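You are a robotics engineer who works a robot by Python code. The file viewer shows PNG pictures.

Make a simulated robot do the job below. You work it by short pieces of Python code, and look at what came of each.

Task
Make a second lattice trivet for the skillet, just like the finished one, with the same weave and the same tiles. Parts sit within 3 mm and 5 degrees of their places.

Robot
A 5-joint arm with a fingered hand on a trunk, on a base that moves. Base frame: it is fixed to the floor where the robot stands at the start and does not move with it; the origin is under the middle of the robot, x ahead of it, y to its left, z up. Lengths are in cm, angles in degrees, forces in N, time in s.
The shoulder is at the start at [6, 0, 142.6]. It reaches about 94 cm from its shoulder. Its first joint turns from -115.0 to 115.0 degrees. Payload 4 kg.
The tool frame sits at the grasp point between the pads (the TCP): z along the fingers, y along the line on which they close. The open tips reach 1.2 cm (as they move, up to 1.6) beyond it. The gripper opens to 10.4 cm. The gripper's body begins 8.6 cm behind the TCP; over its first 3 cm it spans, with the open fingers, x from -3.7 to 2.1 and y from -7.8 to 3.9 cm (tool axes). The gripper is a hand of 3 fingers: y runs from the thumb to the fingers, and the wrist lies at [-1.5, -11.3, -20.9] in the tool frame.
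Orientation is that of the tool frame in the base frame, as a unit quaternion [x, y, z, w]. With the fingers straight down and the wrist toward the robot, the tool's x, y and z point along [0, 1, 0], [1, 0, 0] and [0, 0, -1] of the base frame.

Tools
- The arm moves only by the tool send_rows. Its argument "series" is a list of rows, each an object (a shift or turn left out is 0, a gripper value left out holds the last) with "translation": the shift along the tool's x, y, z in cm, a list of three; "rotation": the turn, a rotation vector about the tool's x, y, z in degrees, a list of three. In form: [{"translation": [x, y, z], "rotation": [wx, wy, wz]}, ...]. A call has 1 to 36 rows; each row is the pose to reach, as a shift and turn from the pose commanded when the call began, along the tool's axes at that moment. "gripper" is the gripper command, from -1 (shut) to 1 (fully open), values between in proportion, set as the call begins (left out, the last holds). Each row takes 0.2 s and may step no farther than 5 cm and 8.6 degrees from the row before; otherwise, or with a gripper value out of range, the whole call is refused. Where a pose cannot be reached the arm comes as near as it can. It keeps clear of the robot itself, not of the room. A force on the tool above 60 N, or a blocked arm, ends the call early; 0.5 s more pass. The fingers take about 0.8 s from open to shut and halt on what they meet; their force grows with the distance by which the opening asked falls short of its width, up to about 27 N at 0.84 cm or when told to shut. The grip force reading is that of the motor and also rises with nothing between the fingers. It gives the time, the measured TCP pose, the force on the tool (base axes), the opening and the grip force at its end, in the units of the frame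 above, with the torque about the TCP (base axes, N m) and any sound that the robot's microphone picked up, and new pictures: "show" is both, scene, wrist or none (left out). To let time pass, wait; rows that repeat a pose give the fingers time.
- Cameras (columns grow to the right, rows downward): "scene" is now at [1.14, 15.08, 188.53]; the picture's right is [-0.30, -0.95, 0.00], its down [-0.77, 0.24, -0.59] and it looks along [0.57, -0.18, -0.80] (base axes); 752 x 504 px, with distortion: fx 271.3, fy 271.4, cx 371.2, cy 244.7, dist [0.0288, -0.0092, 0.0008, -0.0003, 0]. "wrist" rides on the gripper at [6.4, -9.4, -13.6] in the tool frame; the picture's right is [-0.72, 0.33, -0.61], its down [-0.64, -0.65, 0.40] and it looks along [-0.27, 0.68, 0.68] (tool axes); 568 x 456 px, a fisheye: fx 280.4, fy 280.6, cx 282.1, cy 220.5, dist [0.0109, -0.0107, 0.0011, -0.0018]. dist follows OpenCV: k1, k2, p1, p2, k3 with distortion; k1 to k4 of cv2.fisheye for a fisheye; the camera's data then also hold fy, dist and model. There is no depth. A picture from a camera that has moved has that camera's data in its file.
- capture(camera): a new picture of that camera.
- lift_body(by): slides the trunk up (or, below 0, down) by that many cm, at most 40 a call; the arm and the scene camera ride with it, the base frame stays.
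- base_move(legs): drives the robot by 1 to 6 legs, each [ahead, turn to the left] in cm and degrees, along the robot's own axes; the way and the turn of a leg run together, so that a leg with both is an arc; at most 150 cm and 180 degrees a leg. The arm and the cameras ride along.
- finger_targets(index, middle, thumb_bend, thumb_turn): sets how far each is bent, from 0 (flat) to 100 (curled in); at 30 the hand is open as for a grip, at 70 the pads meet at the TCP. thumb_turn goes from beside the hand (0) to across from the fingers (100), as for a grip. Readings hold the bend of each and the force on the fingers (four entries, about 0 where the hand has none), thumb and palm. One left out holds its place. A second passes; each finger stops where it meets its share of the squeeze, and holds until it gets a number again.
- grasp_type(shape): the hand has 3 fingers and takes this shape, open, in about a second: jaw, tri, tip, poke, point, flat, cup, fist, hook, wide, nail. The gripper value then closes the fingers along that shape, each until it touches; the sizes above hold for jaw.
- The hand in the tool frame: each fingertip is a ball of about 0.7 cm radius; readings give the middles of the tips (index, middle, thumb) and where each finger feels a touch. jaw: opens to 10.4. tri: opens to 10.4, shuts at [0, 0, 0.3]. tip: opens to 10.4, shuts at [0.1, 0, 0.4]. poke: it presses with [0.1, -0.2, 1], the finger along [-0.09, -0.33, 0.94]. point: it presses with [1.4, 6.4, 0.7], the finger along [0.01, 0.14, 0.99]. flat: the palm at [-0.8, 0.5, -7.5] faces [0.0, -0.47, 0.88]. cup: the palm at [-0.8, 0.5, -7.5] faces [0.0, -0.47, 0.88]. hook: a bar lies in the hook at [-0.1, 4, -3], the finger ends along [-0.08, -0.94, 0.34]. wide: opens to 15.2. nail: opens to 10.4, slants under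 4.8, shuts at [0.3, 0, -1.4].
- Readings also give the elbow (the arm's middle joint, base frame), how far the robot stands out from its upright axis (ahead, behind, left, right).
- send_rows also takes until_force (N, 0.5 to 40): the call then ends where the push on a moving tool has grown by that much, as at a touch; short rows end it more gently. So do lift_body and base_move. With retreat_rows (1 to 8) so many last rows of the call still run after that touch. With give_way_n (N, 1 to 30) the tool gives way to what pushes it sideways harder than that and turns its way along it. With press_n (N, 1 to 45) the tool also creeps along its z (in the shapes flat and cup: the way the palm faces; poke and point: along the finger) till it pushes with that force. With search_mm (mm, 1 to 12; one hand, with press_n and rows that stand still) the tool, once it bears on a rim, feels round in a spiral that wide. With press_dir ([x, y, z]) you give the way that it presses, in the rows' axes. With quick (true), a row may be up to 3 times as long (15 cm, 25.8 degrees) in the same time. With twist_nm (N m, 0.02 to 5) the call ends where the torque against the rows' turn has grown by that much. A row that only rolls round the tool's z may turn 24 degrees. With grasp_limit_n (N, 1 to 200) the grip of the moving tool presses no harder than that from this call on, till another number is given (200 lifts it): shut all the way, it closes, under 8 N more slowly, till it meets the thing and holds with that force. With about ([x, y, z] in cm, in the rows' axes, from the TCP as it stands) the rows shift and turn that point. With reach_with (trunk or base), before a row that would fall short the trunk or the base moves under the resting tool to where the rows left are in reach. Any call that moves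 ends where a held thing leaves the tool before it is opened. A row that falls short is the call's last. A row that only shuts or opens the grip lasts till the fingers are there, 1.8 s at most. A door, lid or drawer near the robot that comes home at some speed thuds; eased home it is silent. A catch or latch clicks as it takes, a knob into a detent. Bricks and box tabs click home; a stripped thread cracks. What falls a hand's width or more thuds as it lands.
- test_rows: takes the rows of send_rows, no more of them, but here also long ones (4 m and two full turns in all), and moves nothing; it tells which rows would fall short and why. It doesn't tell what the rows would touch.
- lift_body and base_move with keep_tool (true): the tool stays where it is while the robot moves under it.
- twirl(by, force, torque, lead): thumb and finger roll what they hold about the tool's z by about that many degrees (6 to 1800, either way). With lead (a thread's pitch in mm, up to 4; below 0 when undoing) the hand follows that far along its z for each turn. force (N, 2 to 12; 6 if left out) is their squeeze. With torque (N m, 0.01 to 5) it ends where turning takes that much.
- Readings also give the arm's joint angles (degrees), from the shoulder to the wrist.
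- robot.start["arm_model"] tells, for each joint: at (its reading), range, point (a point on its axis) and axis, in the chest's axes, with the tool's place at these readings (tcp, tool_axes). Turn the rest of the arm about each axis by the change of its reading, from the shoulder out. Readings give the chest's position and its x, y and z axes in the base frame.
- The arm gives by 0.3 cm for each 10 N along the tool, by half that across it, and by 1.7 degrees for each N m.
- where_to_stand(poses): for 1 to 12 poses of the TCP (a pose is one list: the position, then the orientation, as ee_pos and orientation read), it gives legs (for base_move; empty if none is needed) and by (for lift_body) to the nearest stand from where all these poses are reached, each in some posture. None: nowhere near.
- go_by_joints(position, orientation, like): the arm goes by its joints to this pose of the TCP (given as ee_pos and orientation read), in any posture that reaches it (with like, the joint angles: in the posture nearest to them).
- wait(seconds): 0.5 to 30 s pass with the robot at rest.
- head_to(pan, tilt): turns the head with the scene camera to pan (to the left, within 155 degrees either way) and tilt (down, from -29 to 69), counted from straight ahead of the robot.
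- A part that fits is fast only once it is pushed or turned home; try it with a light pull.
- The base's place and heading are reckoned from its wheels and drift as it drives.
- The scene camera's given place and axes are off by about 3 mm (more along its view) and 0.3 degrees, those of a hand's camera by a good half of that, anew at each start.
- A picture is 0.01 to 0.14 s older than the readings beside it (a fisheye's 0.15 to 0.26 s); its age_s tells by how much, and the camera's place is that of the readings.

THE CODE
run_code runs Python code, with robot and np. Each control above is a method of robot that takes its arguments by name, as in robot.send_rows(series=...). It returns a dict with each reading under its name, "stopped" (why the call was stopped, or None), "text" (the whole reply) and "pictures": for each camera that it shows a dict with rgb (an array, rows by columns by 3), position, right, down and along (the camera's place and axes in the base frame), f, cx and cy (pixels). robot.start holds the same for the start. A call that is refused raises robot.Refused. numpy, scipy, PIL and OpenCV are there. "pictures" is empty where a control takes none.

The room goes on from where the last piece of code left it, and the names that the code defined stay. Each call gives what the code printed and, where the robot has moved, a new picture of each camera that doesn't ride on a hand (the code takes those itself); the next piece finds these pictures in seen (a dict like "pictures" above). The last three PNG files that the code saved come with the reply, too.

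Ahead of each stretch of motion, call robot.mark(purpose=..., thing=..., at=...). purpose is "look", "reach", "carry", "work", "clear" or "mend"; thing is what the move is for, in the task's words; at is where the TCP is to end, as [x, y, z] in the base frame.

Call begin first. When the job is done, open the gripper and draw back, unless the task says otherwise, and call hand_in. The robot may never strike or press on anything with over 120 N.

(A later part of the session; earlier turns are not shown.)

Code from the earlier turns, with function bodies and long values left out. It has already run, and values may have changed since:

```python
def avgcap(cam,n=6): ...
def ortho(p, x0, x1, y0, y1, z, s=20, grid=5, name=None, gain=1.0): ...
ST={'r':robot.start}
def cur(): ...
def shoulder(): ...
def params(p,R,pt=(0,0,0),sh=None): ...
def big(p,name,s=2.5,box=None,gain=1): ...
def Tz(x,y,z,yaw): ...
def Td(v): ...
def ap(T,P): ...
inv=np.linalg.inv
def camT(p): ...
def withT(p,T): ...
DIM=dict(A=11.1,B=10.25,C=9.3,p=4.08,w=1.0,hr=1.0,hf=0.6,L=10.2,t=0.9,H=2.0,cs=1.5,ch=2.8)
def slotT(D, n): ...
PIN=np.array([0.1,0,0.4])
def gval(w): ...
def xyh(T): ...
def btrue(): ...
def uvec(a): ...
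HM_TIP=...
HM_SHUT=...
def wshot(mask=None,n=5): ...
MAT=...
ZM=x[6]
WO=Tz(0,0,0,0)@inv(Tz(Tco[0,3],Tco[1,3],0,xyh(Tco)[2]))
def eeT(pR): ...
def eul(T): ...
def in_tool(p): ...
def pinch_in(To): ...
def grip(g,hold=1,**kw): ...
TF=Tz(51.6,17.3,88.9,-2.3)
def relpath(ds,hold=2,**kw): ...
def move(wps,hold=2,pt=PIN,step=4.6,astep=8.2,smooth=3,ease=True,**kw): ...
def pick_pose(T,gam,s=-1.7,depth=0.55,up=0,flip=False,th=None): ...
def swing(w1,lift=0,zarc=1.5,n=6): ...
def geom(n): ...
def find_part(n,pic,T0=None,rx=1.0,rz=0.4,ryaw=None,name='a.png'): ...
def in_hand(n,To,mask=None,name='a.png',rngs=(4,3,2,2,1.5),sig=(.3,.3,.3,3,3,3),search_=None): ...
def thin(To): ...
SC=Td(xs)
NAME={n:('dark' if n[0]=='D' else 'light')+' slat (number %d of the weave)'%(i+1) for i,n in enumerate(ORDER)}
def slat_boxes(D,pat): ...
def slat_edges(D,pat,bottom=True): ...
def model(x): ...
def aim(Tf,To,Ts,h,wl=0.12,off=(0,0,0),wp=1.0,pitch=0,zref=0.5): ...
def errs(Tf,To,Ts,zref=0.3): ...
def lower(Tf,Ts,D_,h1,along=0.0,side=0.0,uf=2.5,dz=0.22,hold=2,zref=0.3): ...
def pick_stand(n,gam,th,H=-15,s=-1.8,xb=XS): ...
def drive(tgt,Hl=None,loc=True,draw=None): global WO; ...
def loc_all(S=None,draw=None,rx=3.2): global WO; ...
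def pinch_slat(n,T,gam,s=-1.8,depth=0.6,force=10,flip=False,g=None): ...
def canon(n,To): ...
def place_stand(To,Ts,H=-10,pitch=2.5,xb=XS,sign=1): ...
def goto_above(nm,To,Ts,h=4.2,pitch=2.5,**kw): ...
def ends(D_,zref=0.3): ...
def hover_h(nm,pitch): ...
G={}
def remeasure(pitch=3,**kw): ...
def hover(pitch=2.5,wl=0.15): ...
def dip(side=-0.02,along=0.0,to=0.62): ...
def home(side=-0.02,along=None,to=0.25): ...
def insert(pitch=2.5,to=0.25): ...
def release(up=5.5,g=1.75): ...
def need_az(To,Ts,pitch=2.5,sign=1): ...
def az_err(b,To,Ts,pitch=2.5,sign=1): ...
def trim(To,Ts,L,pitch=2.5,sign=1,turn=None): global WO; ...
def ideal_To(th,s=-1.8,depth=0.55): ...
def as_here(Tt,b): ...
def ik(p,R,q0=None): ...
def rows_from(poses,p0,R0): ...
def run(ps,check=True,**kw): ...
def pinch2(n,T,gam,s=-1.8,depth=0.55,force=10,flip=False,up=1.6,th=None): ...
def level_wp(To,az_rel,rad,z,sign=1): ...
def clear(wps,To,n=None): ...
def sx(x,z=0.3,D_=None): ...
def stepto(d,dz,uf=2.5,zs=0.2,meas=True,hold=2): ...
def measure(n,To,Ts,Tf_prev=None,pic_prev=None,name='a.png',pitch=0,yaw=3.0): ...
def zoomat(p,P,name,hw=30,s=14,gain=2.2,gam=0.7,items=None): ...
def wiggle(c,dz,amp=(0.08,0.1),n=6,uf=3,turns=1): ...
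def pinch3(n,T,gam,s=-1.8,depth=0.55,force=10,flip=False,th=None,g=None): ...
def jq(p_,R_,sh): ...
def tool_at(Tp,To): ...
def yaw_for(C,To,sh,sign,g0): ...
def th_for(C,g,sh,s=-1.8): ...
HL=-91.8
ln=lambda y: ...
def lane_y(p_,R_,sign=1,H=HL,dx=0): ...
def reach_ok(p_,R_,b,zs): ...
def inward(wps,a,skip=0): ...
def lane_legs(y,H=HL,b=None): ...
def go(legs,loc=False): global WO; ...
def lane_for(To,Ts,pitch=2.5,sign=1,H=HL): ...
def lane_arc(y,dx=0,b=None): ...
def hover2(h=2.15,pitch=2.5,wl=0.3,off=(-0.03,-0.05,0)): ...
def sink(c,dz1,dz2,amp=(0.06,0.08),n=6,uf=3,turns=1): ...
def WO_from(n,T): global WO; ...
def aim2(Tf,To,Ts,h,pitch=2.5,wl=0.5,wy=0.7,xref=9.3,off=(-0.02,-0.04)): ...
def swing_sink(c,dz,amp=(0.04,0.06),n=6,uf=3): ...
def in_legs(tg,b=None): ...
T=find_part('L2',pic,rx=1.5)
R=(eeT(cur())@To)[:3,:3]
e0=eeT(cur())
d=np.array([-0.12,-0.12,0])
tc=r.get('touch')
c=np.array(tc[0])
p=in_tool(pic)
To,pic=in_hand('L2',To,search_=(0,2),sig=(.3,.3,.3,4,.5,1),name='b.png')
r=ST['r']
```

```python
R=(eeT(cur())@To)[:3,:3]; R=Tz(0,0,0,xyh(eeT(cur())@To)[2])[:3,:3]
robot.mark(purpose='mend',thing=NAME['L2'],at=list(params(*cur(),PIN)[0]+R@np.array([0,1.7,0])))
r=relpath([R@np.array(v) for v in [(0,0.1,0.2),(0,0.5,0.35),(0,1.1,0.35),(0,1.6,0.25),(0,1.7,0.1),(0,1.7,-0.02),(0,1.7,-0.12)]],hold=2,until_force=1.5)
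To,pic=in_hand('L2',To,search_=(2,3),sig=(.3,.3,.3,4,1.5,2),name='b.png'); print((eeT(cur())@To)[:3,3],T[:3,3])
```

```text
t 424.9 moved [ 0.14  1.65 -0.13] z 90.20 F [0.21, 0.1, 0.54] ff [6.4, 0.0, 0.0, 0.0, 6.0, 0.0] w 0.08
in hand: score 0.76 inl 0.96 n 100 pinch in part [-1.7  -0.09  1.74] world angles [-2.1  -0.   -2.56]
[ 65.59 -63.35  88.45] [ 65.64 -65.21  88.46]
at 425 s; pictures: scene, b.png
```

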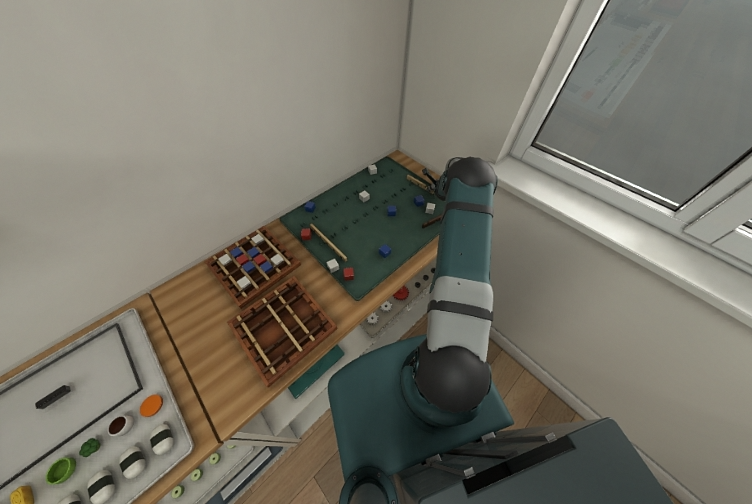

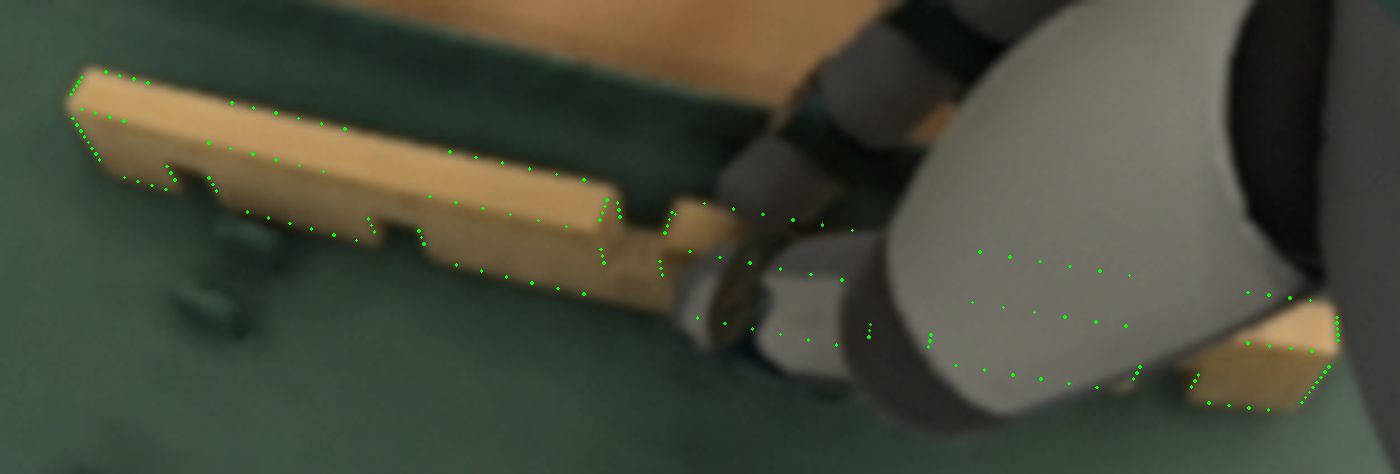

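```python
grip(gval(1.5)); e0=eeT(cur())
To,pic=in_hand('L2',To,search_=(0,1),sig=(.3,.3,.3,3,.5,1),name=None); c=pinch_in(To); R=(eeT(cur())@To)[:3,:3]; d=np.array([-1.8-c[0],0 if abs(c[1])<0.15 else -c[1],1.4-c[2]])
r=relpath([R@(d*t) for t in (.35,.7,1)],hold=2,until_force=2.0); assert not r['stopped']
To,pic=in_hand('L2',inv(eeT(cur()))@e0@To,search_=(0,0),sig=(.3,.3,.3,2,.5,1),name='b.png')
grip(-1,grasp_limit_n=10)
nm,To,Ts=canon('L2',To)
w=level_wp(To,20,55,97.5); wps=swing(w,lift=5,zarc=0.5,n=5); clear(wps,To)
```

```text
t 426.1 None w 1.42 gf 0.0 ff [0.0, 0.0, 0.0, 0.0, 0.0, 0.0] tips [[0.02, 1.55, 0.46], [-0.87, -0.46, -5.08], [-0.08, -1.57, 0.31]] F [-0.05, 0.01, 0.57]
in hand: score 0.78 inl 0.91 n 103 pinch in part [-1.68 -0.08  1.71] world angles [-0.09  0.03 -3.06]
t 427.3 moved [-0.17 -0.1  -0.25] z 89.91 F [0.01, 0.48, -0.07] ff [0.1, 0.0, 0.1, 0.0, 0.0, 0.0] w 1.46
in hand: score 0.76 inl 0.97 n 102 pinch in part [-1.74 -0.16  1.49] world angles [ 0.06  0.05 -2.94]
t 428.6 None w 0.38 gf 10.1 ff [9.8, 0.0, 0.0, 0.0, 9.8, 0.0] tips [[0.24, 0.85, 0.43], [-0.72, -0.36, -5.16], [0.03, -0.88, 0.25]] F [-0.13, -0.02, 0.14]
wrist dist 37.5 az -15.6
[[69, -58, 89, 54, -48, 106, 60], [71, -53, 94, 56, -45, 110, 57], [75, -44, 94, 59, -37, 111, 54], [78, -34, 95, 61, -29, 111, 51], [79, -24, 95, 62, -21, 112, 48], [79, -14, 96, 61, -13, 112, 44], [77, -4, 96, 60, -5, 112, 41], [75, 3, 96, 58, 0, 112, 38], [60, -10, 96, 57, 1, 112, 38]] 17
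at 429 s; pictures: scene, b.png
```

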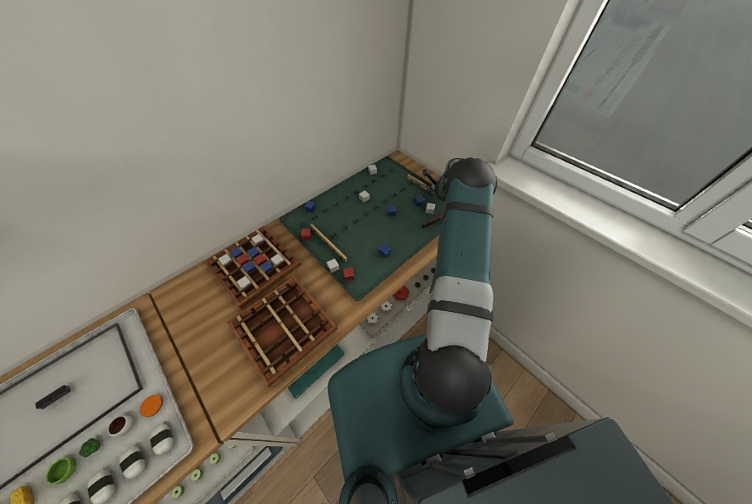

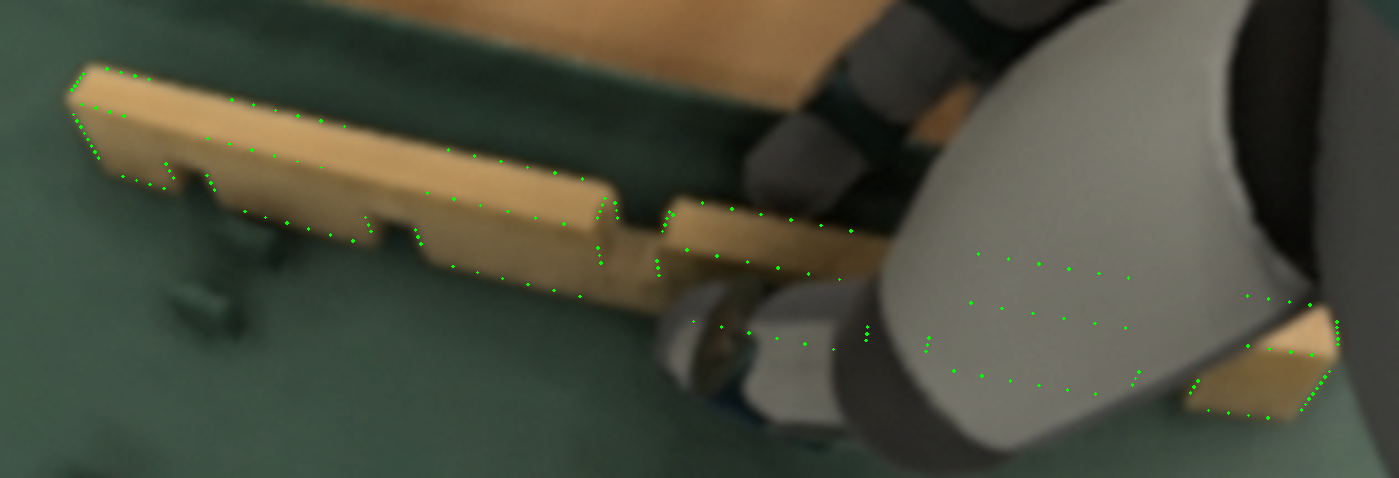

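```python
robot.mark(purpose='carry',thing=NAME['L2'],at=list(ap(inv(WO),[50,21.4,95])))
w=level_wp(To,33,54,97.5); move(inward(swing(w,lift=5,zarc=0.5,n=5),2,skip=1),hold=3)
To,pic=in_hand(nm,To,search_=(5,8)); print(nm,thin(To),eul(inv(ideal_To(38))@To)); b=lane_for(To,Ts); print(place_stand(To,Ts,H=-45,xb=lambda y:ln(y)+2))
```

```text
wrist dist 36.6 az -2.7
t 433.4 rows 20 at [77.41  2.39 97.36] err [ 0.56 -0.17 -0.14] yaw -0.03 e -0.20 F [-0.17, 0.66, -0.15] ff [9.4, 0.1, 0.0, 0.1, 9.4, 0.0] w 0.36
in hand: score 0.68 inl 0.94 n 96 pinch in part [-1.78 -0.06  1.41] world angles [ 0.71  0.92 53.45]
L2 39.11089451401543 [0.48 1.08 2.25]
lane stand [  5.89  96.31 -91.8 ] [ 65.  53.   3. -60.  51.  64.]
place stand [50.04 21.31 92.14] (array([ 7.51, 84.06]), np.float64(-60.021026675982235), np.float64(52.1582034235148), np.float64(108.22983545778388))
(array([  7.51,  84.06, -45.  ]), array([50.04, 21.31, 92.14]))
at 433 s; pictures: scene, a.png
```

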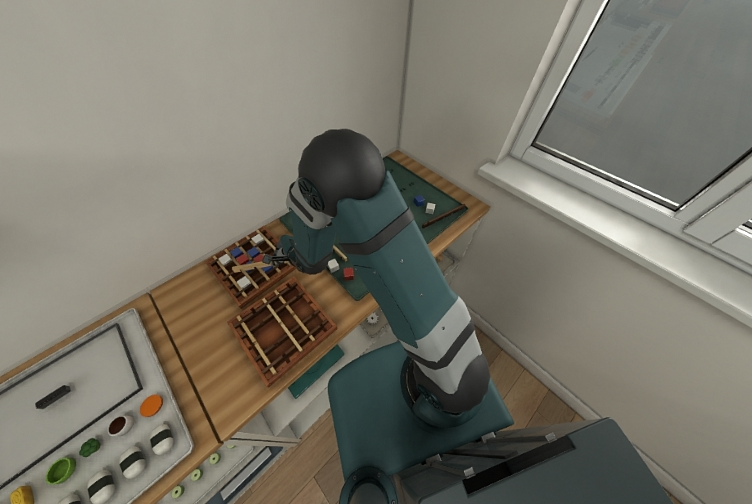

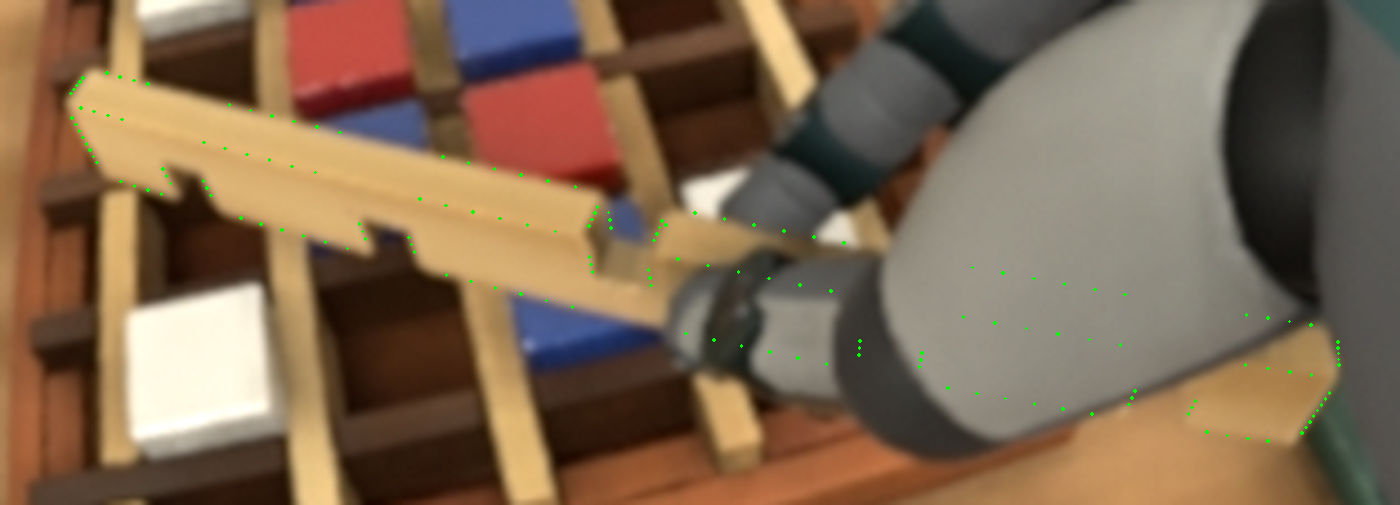

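```python
lg=lane_legs(93.5); go([lg[0],[-25,0]],loc=True)
go(lane_arc(93.5,0.2),loc=True)
To,pic=in_hand(nm,To,search_=(3,7)); print(thin(To),eul(inv(ideal_To(38))@To),'az err',az_err(btrue(),To,Ts,2.5))
Tf=inv(eeT(cur()))@inv(WO)@TF; w=aim2(Tf,To,Ts,3.4,wl=0.5,wy=1.5)
```

```text
legs [[-6.4, -64.3], [-25.0, 0.0]] stopped None plan [  4.01  36.45 -91.8 ] odo [  3.69  37.16 -90.37]
loc score 0.55 inl 0.77 base true [  4.04  37.12 -91.7 ]
arc [-56.41  -0.57] [  6.    93.5  -92.27]
legs [[-56.4, -0.6]] stopped None plan [  6.    93.5  -92.27] odo [  6.23  94.1  -92.2 ]
loc score 0.41 inl 0.80 base true [  6.63  94.23 -92.16]
in hand: score 0.62 inl 0.97 n 87 pinch in part [-1.83  0.06  1.53] world angles [  1.88   0.63 -10.45]
38.93723699211018 [1.56 0.91 2.26] az err 1.144422150075087
aim: lean 0.71 pitch 2.22 yaw 0.18, wrist dist 62.6
at 441 s; pictures: scene, a.png
```

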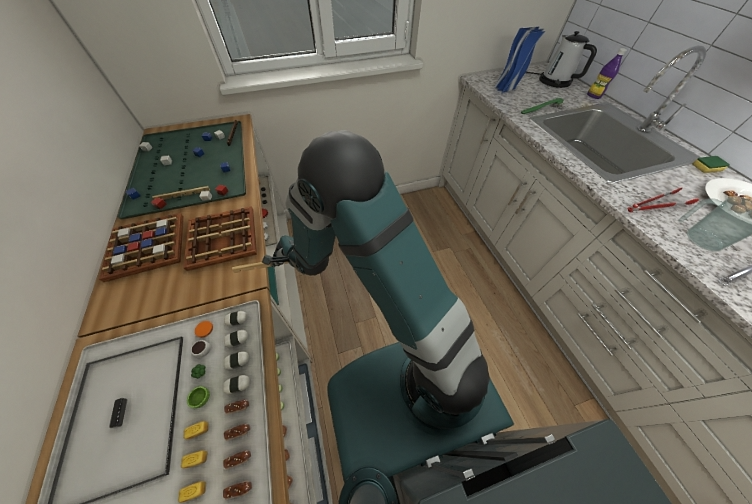

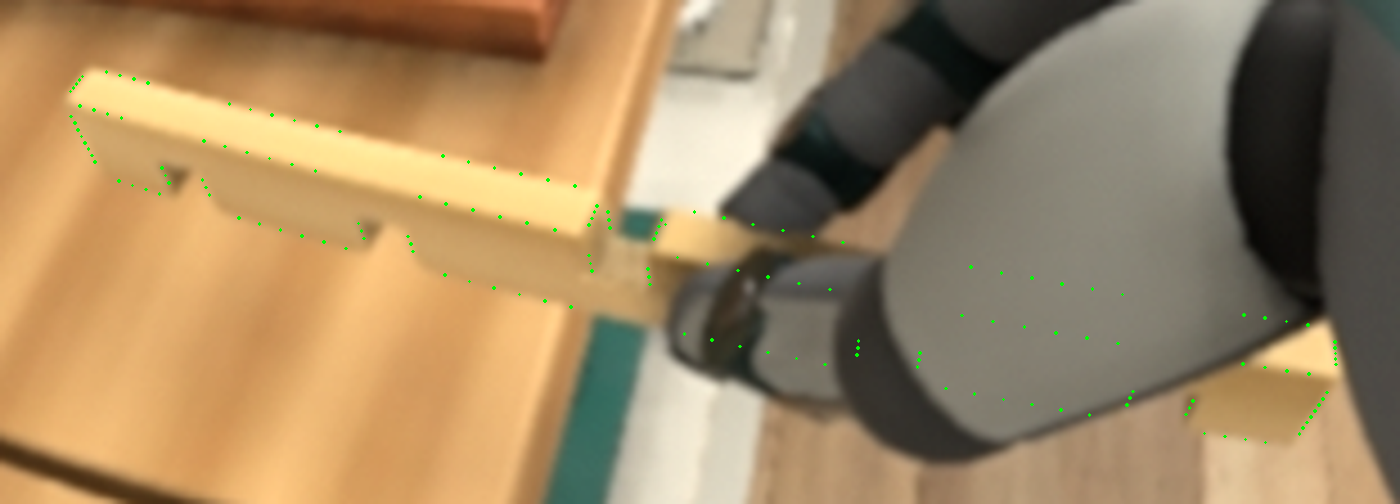

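```python
BOX=(60,170,400,380)
robot.mark(purpose='carry',thing=NAME[nm],at=list(w[0])); move(swing(w,zarc=0.8,n=3),hold=3)
To,Tf,pic,D_=measure(nm,To,Ts,pitch=3,yaw=5); G.update(nm=nm,To=To,Tf=Tf,pic=pic,D=D_,Ts=Ts); print(eul(D_))
w=aim2(Tf,To,Ts,2.2,wl=0.5,wy=1.2,off=(-0.01,-0.06))
move([w],hold=3,step=0.6,astep=2,until_force=2.5); remeasure(yaw=4.5); print(eul(G['D']),[np.round(sx(x),2) for x in (9.76,8.02,0,-8.02)])
```

```text
t 444.5 rows 9 at [61.81 17.51 94.16] err [-0.07  0.08  0.01] yaw -0.21 e 0.09 F [0.04, -0.02, -0.28] ff [9.1, 0.1, 0.1, 0.1, 9.1, 0.0] w 0.35
in hand: score 0.79 inl 0.98 n 97 pinch in part [-1.82  0.06  1.52] world angles [ 1.91  2.28 -5.37]
frame: score 0.73 inl 0.84 n 640 odo [63.36 13.61 89.17] [ 0.13 -0.33 -5.11]
base true [  6.52  93.82 -92.19] frame z 89.17
slat vs slot: along -0.103 | +end side -0.330 up 2.95 | -end side -0.241 up 3.84 | lean 1.9
[ 1.94  2.61 -0.26]
aim: lean 0.61 pitch 2.26 yaw 0.25, wrist dist 62.3
t 446.5 rows 6 at [62.08 17.37 93.03] err [ 0.17 -0.32  0.08] yaw 0.04 e -0.21 F [0.07, 0.13, -0.12] ff [9.1, 0.1, 0.1, 0.0, 9.1, 0.1] w 0.35
in hand: score 0.78 inl 0.96 n 99 pinch in part [-1.83  0.06  1.5 ] world angles [ 0.85  2.16 -4.85]
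frame: score 0.72 inl 0.82 n 644 odo [63.46 13.45 89.23] [ 0.13 -0.32 -5.  ]
slat vs slot: along 0.067 | +end side -0.224 up 1.81 | -end side -0.271 up 2.66 | lean 0.7
[0.71 2.49 0.14] [array([-0.22,  1.81]), array([-0.23,  1.88]), array([-0.25,  2.23]), array([-0.27,  2.58])]
at 447 s; pictures: scene, a.png
```

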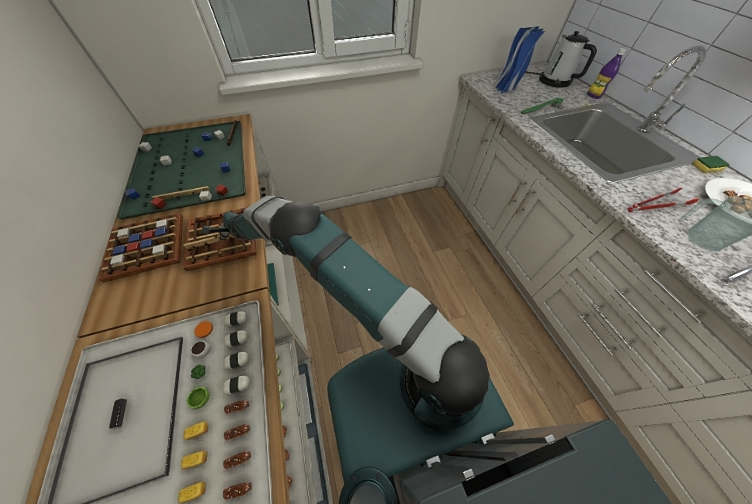

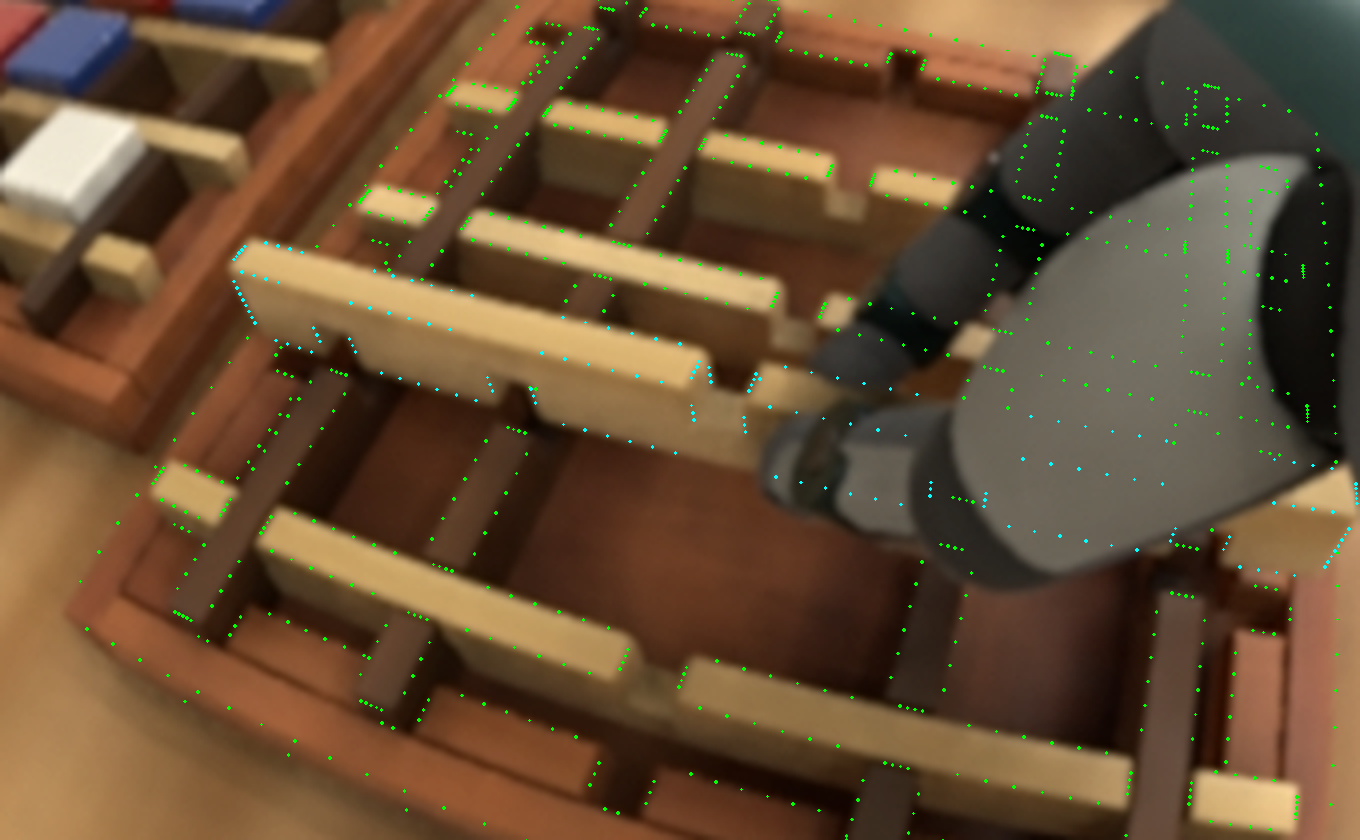

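```python
sink((-0.07,0.17),0.6,0.8,n=8);
```

```text
t 449.3 moved [-0.28  0.41 -1.5 ] z 91.53 F [-0.11, -0.41, -0.26] ff [9.1, 0.0, 0.0, 0.1, 9.2, 0.0] w 0.35
in hand: score 0.69 inl 0.96 n 93 pinch in part [-1.82  0.06  1.5 ] world angles [-0.18  1.79 -5.11]
frame: score 0.70 inl 0.81 n 680 odo [63.21 13.6  89.19] [ 0.09 -0.25 -5.06]
slat vs slot: along 0.004 | +end side -0.043 up 0.43 | -end side -0.024 up 1.12 | lean -0.4
[array([-0.04,  0.43]), array([-0.04,  0.63]), array([-0.03,  0.92]), array([-0.03,  1.06])]
at 449 s; pictures: scene, a.png
```

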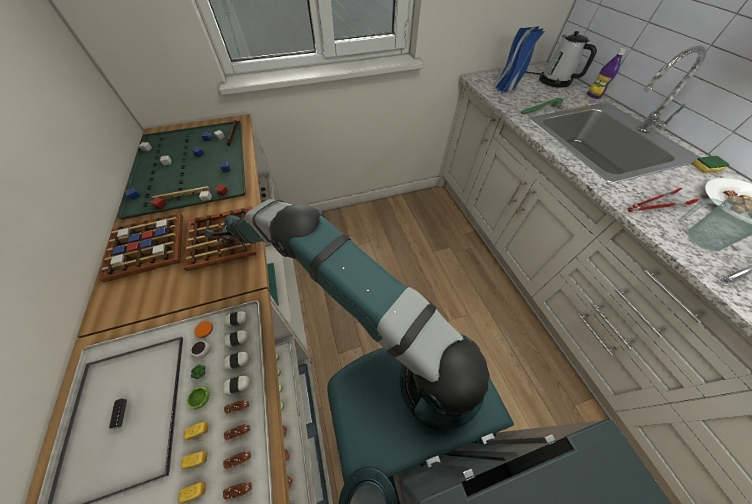

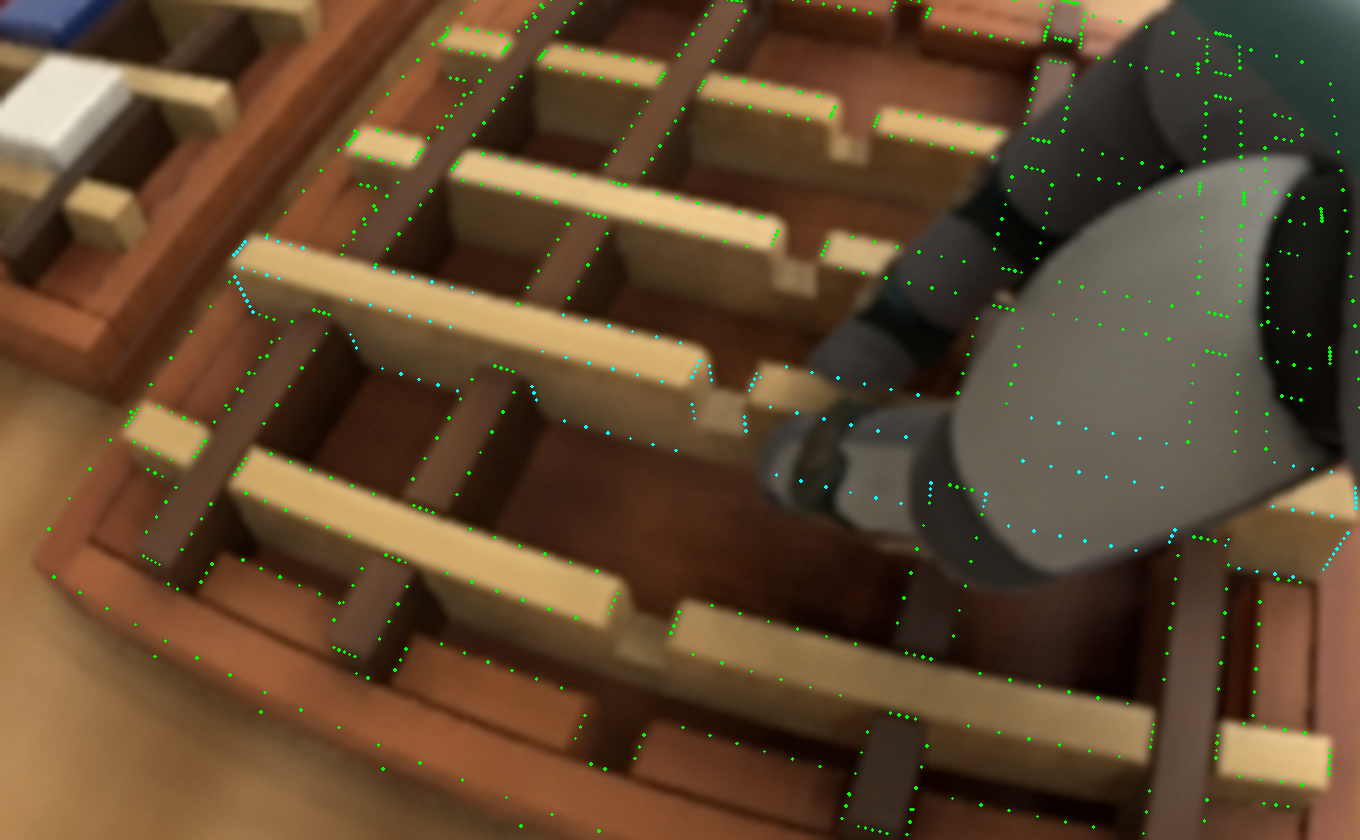

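```python
wiggle((0.0,-0.04),0.45,amp=(0.04,0.05),n=5);
e_=ends(G['D'])
if max(e_[1],e_[3])<0.8: release(g=1.5)
```

```text
t 450.9 moved [ 0.18 -0.05 -0.34] z 91.19 F [-0.56, -0.11, -0.09] ff [9.1, 0.0, 0.1, 0.0, 9.1, 0.0] w 0.35
in hand: score 0.64 inl 0.90 n 86 pinch in part [-1.82  0.05  1.48] world angles [-0.47  2.28 -5.  ]
frame: score 0.70 inl 0.82 n 666 odo [63.34 13.58 89.18] [ 0.11 -0.27 -5.05]
slat vs slot: along 0.034 | +end side -0.040 up 0.02 | -end side -0.055 up 0.89 | lean -0.7
[array([-0.04,  0.02]), array([-0.04,  0.27]), array([-0.05,  0.63]), array([-0.05,  0.81])]
at 451 s; pictures: scene, a.png
```

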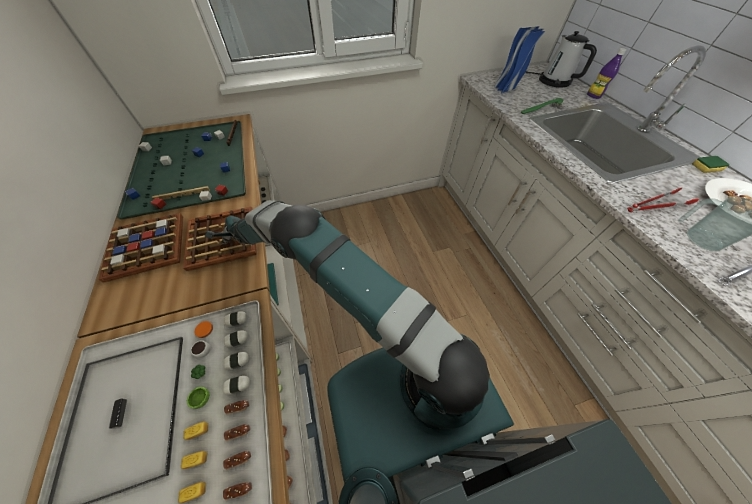

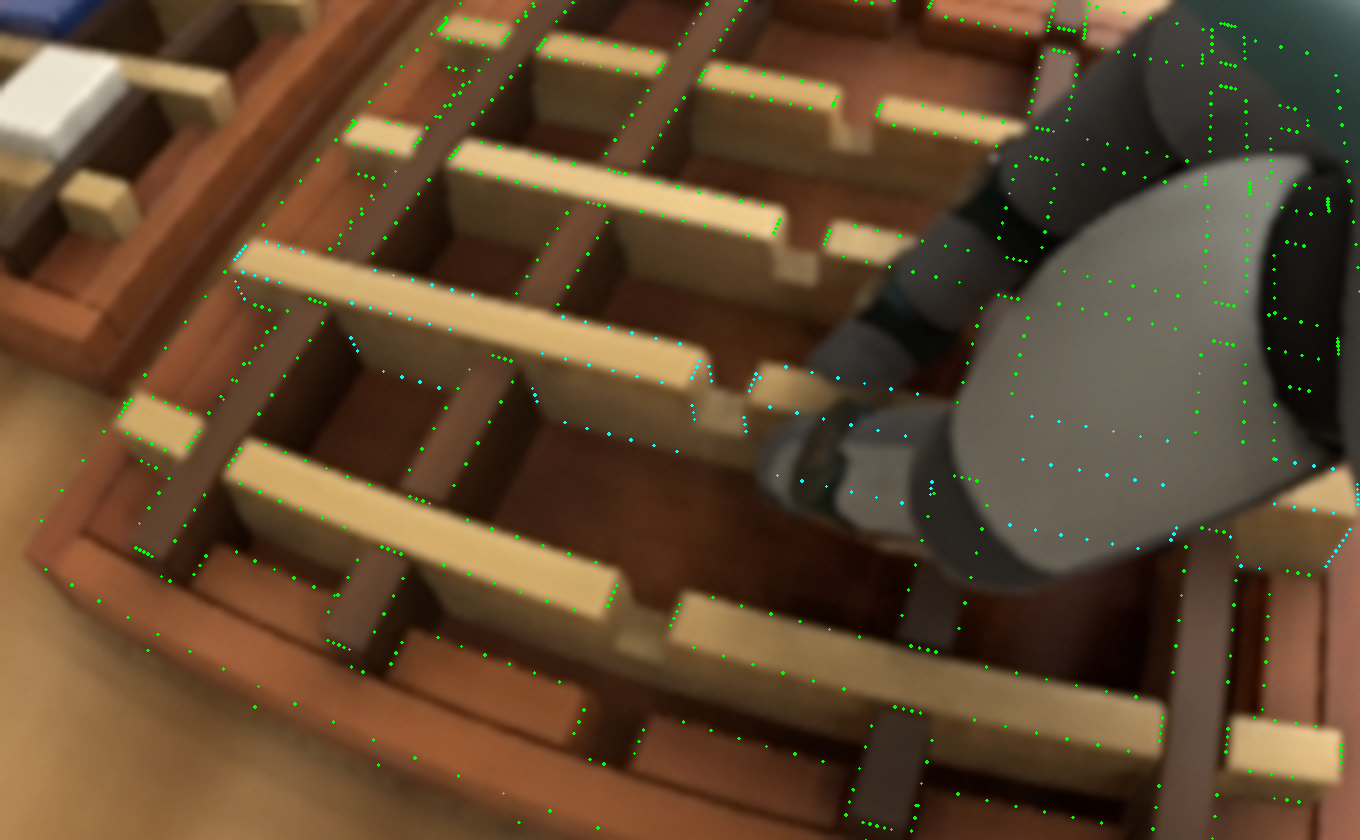

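```python
stepto([0.0,-0.05],0.22,uf=2.5,zs=0.11); e_=ends(G['D'])
if max(e_[1],e_[3])<0.8: release(g=1.5)
```

```text
t 452.3 moved [-0.13  0.06 -0.27] z 90.92 F [-0.5, 0.25, -0.04] ff [9.1, 0.1, 0.0, 0.1, 9.3, 0.1] w 0.35
in hand: score 0.58 inl 0.92 n 86 pinch in part [-1.81  0.05  1.47] world angles [-0.82  0.9  -5.04]
frame: score 0.71 inl 0.80 n 671 odo [63.2  13.67 89.21] [ 0.17 -0.06 -5.19]
slat vs slot: along 0.057 | +end side -0.049 up 0.05 | -end side -0.103 up 0.37 | lean -1.0
base true [  6.57  93.71 -92.11] frame z 89.21
t 453.8 None w 1.26 gf 0.1 ff [0.1, 0.1, 0.1, 0.1, 0.0, 0.0] tips [[0.06, 1.42, 0.43], [-0.9, -0.38, -4.83], [0.06, -1.5, 0.26]] F [0.01, 0.03, -0.06]
t 455.0 rows 4 at [61.98 17.75 96.38] err [ 0.13 -0.04 -0.04] yaw -0.04 e 0.06 F [1.3, -0.2, -0.2] ff [0.0, 0.1, 0.1, 0.0, 0.1, 0.0] w 1.26
frame: score 0.76 inl 0.84 n 659 odo [63.32 13.6  89.42] [ 0.19 -0.12 -5.22]
base true [  6.41  93.75 -92.08] frame z 89.42
seated inl 0.95 slat vs slot: along 0.042 | +end side -0.017 up 0.07 | -end side 0.001 up -0.00 | lean -0.0
at 455 s; pictures: scene, a.png, c.png
```

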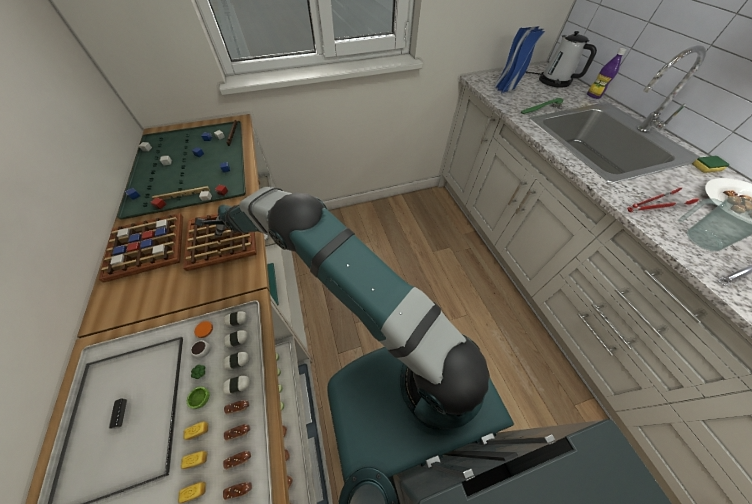

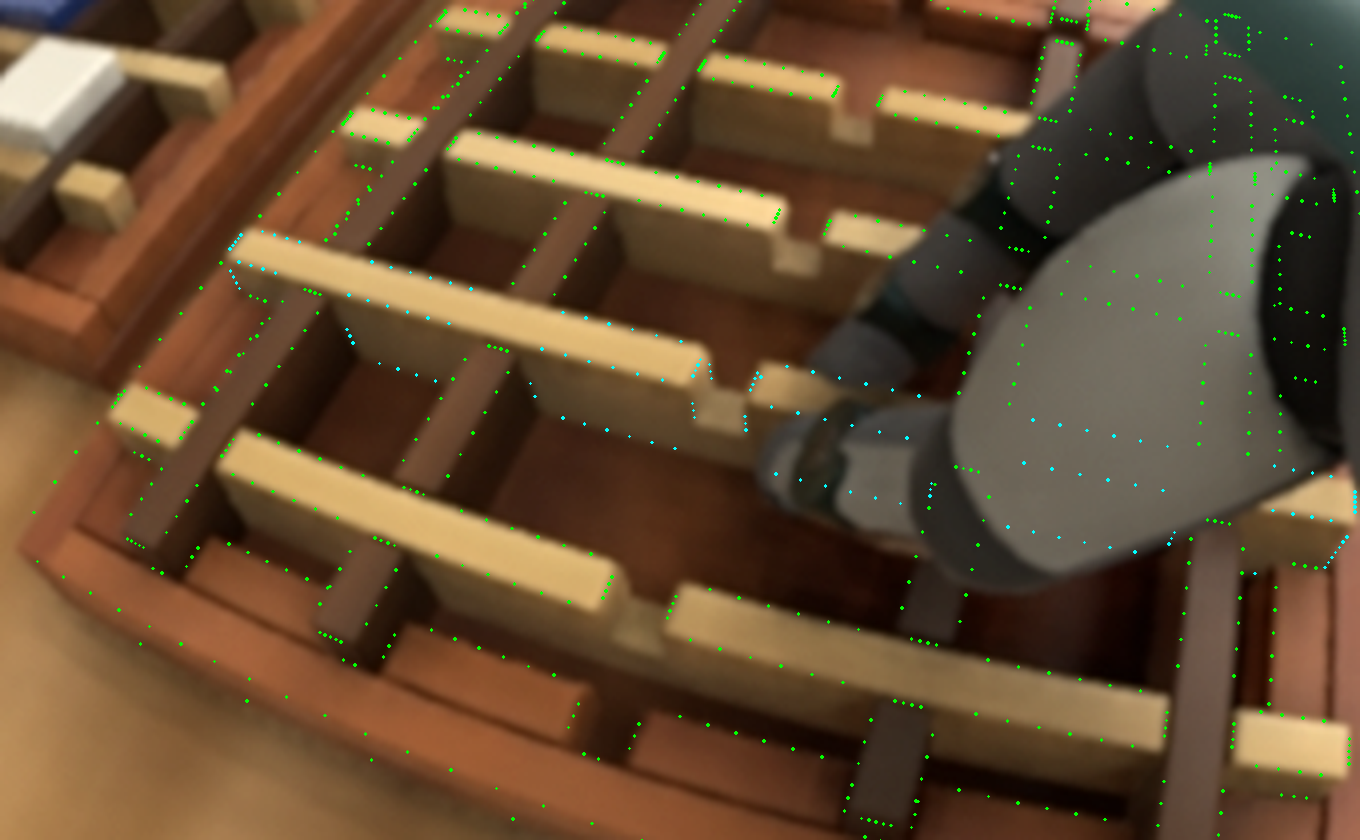

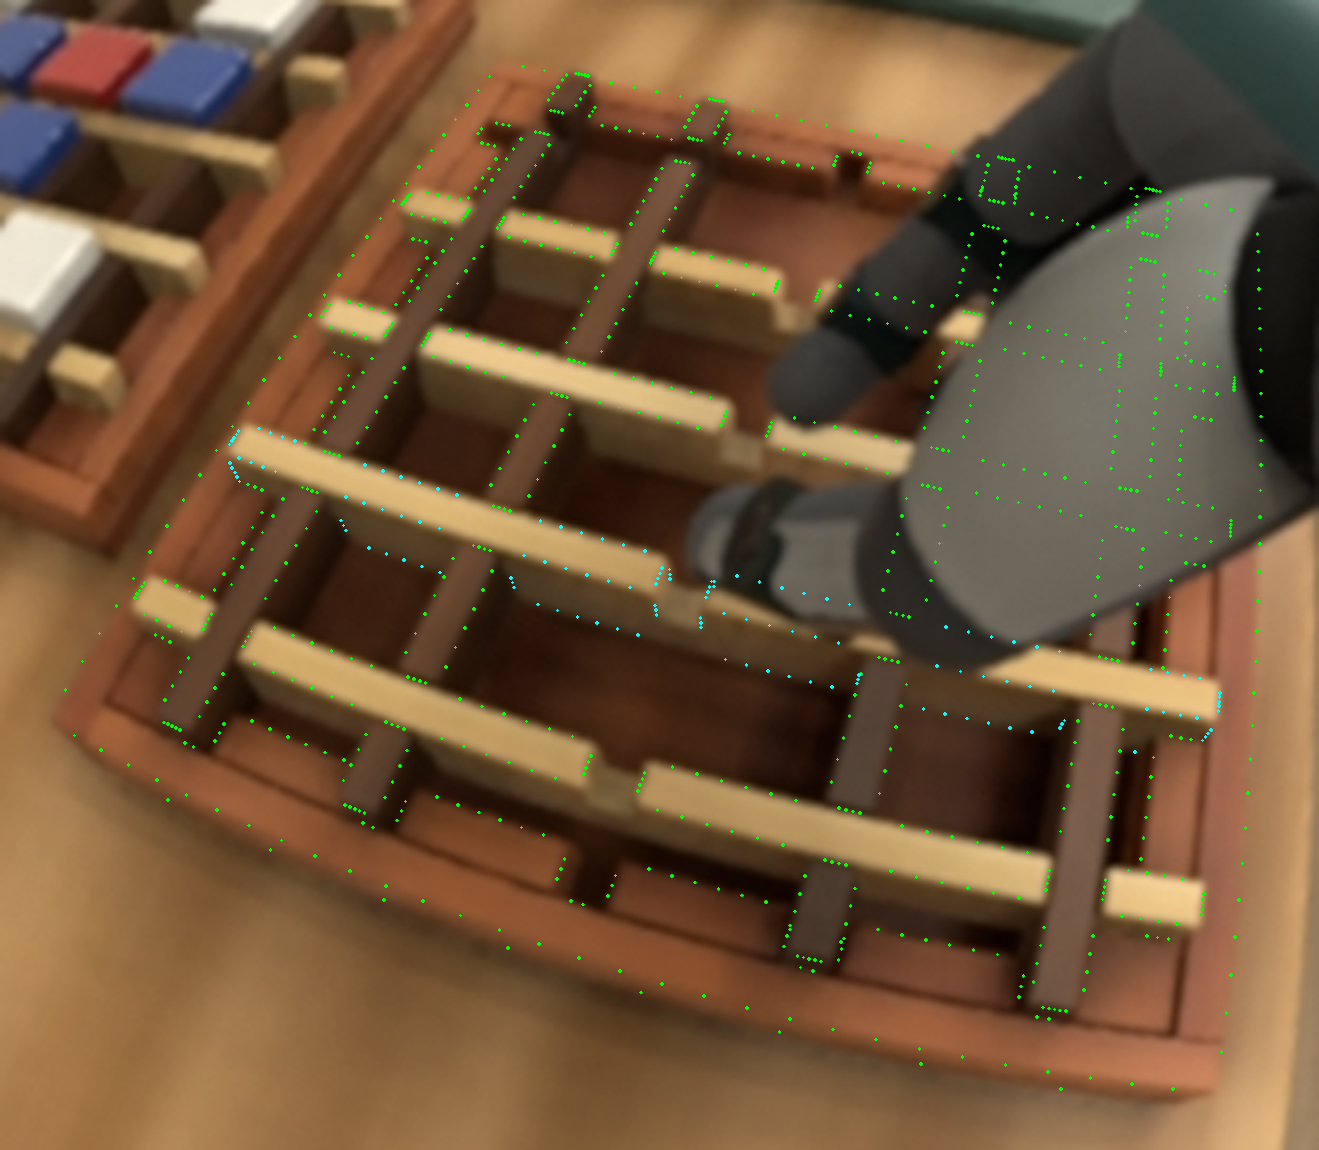

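```python
for th in (-8,-10,-12):
    Tq=Tz(*MAT['D3'][:2],ZM,MAT['D3'][2]); p_,R_=tool_at(Tq,ideal_To(th,s=-2)); b=np.r_[lane_y(p_,R_),HL]; print(th,b,np.round(jq(p_,R_,np.r_[b[:2]+6*uvec(HL)[:2],119.8])),reach_ok(p_,R_,b,119.8))
    b=lane_for(ideal_To(th+1,s=-2),slotT(DIM,'D3'),sign=-1); p_,R_=tool_at(TF@slotT(DIM,'D3')@Td([0,0,.5,0,2.5,0]),ideal_To(th+1,s=-2)); print('   ',reach_ok(p_,R_,b,119.8))
S=avgcap('scene',8); p=withT(S,WO@camT(S)@SC); ortho(p,34,64,-68,-30,89.3,s=30,name='a.png',gain=1.5,grid=2);
```

```text
-8 [  2.06 -26.98 -91.8 ] [ 35. 132. -29. -26. -12.  34.] ([], 0.0)
lane stand [  4.15  40.21 -91.8 ] [ 63.  64.  92. -17. 165.  62.]
    ([[0.0, 15.0]], 0.0)
-10 [  2.13 -24.68 -91.8 ] [ 36. 130. -29. -28. -15.  35.] ([], 0.0)
lane stand [  4.2   42.03 -91.8 ] [ 63.  61.  94. -19. 162.  63.]
    ([[0.0, 15.0]], 0.0)
-12 [  2.21 -22.36 -91.8 ] [ 37. 128. -28. -30. -18.  36.] ([], 0.0)
lane stand [  4.26  43.84 -91.8 ] [ 64.  58.  96. -21. 160.  64.]
    ([[0.0, 15.0]], 0.0)
at 455 s; pictures: scene, a.png
```

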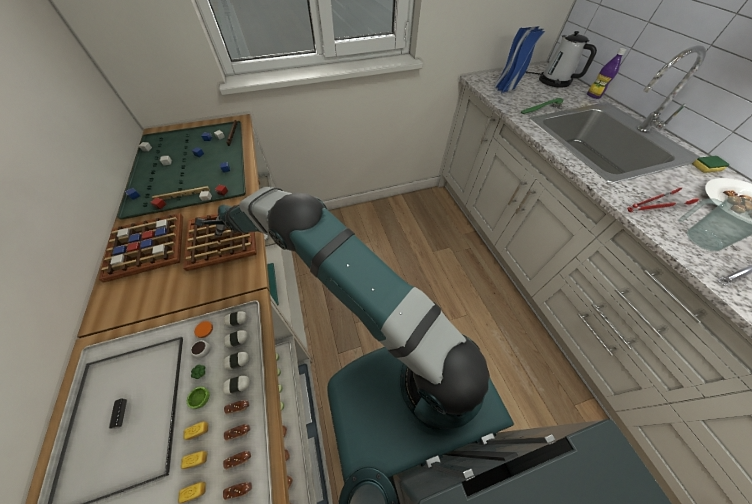

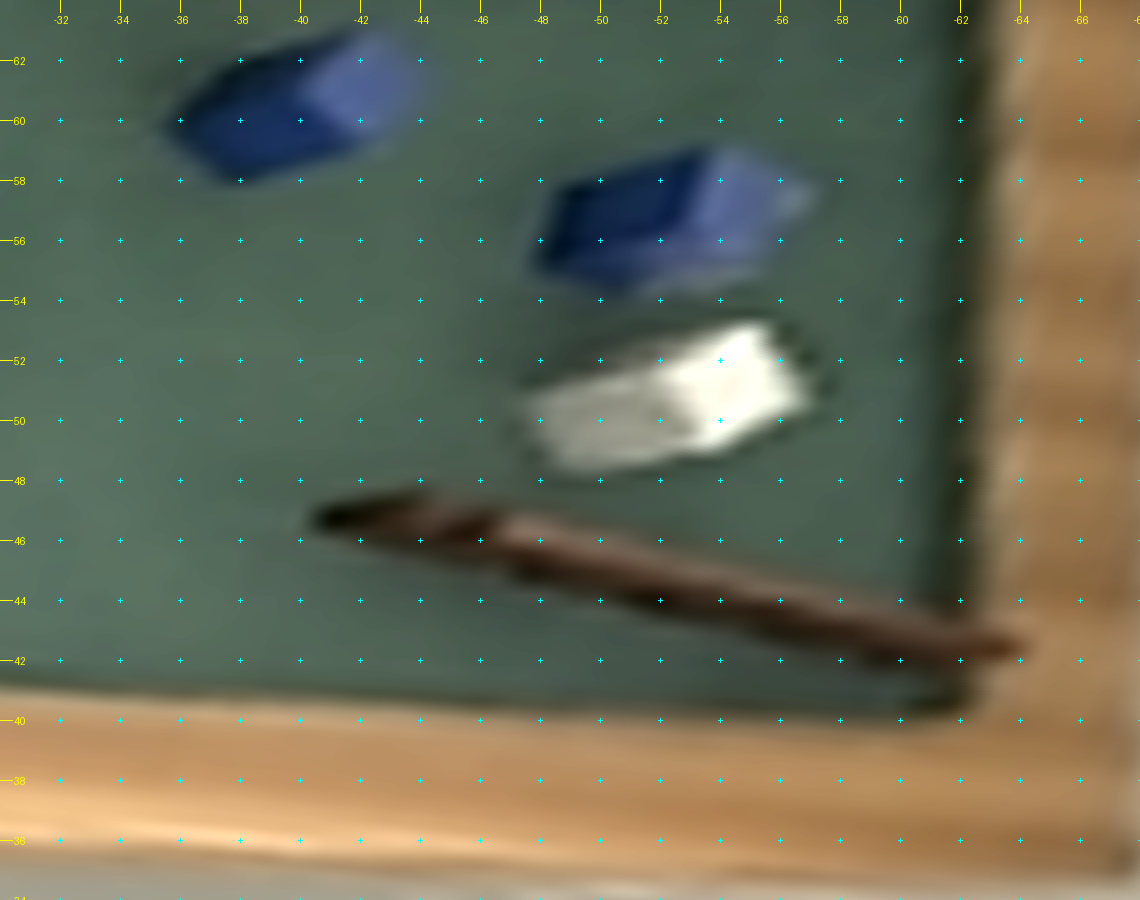

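```python
def lane_pick(n,Tq,yb,s=-1.9,up=7,dx=-0.8,g=1.95,H=-91.2,depth=0.55):
    b=np.array([ln(yb)+dx,yb,H]); sh=np.r_[b[:2]+6*uvec(b[2])[:2],shoulder()[2]]
    th=th_for(Tq[:3,3],xyh(Tq)[2],sh,s=s); print('theta',th)
    Tt=as_here(Tz(0,0,up,0)@Tq@inv(ideal_To(th,s=s)),b); w=params(Tt[:3,3],Tt[:3,:3],PIN)[:3]
    robot.mark(purpose='reach',thing=NAME[n],at=list(ap(inv(WO),ap(Tq,[s,0,1.4+up]))))
    move(swing(w,zarc=1.5,n=4),hold=0,gripper=gval(g))
    go(lane_arc(yb,dx),loc=True)
Tq=Tz(*MAT['D3'][:2],ZM,MAT['D3'][2]); lane_pick('D3',Tq,-25.8,s=-2)
pic=wshot(HM_TIP); T=find_part('D3',pic,rx=2.5); w=pick_pose(T,-13,s=-2,up=2); big(pic,'b.png',2.2); print(ST['r']['grip_width'])
```

```text
theta -8.71188876205394
t 458.5 rows 15 at [62.57 62.69 96.77] err [-0.25 -0.08  0.  ] yaw 0.16 e -0.11 F [-0.9, -0.7, -0.7] ff [0.1, 0.0, 0.1, 0.0, 0.1, 0.0] w 1.71
arc [119.66  -0.73] [  1.3  -25.8  -92.81]
legs [[119.7, -0.7]] stopped None plan [  1.3  -25.8  -92.81] odo [  2.57 -25.54 -93.48]
loc score 0.47 inl 0.75 base true [  0.76 -25.57 -93.39]
D3 score 0.60 inl 0.80 n 134 [ 54.06 -54.16  87.97] [-0.14  0.13 72.94] moved [-0.3   0.28 -0.39]
theta -8.6 (free -8.6) lean 0.0 wrist dist 36.7 [ 53.47 -56.07  89.38]
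1.71
at 465 s; pictures: scene, a.png, b.png
```

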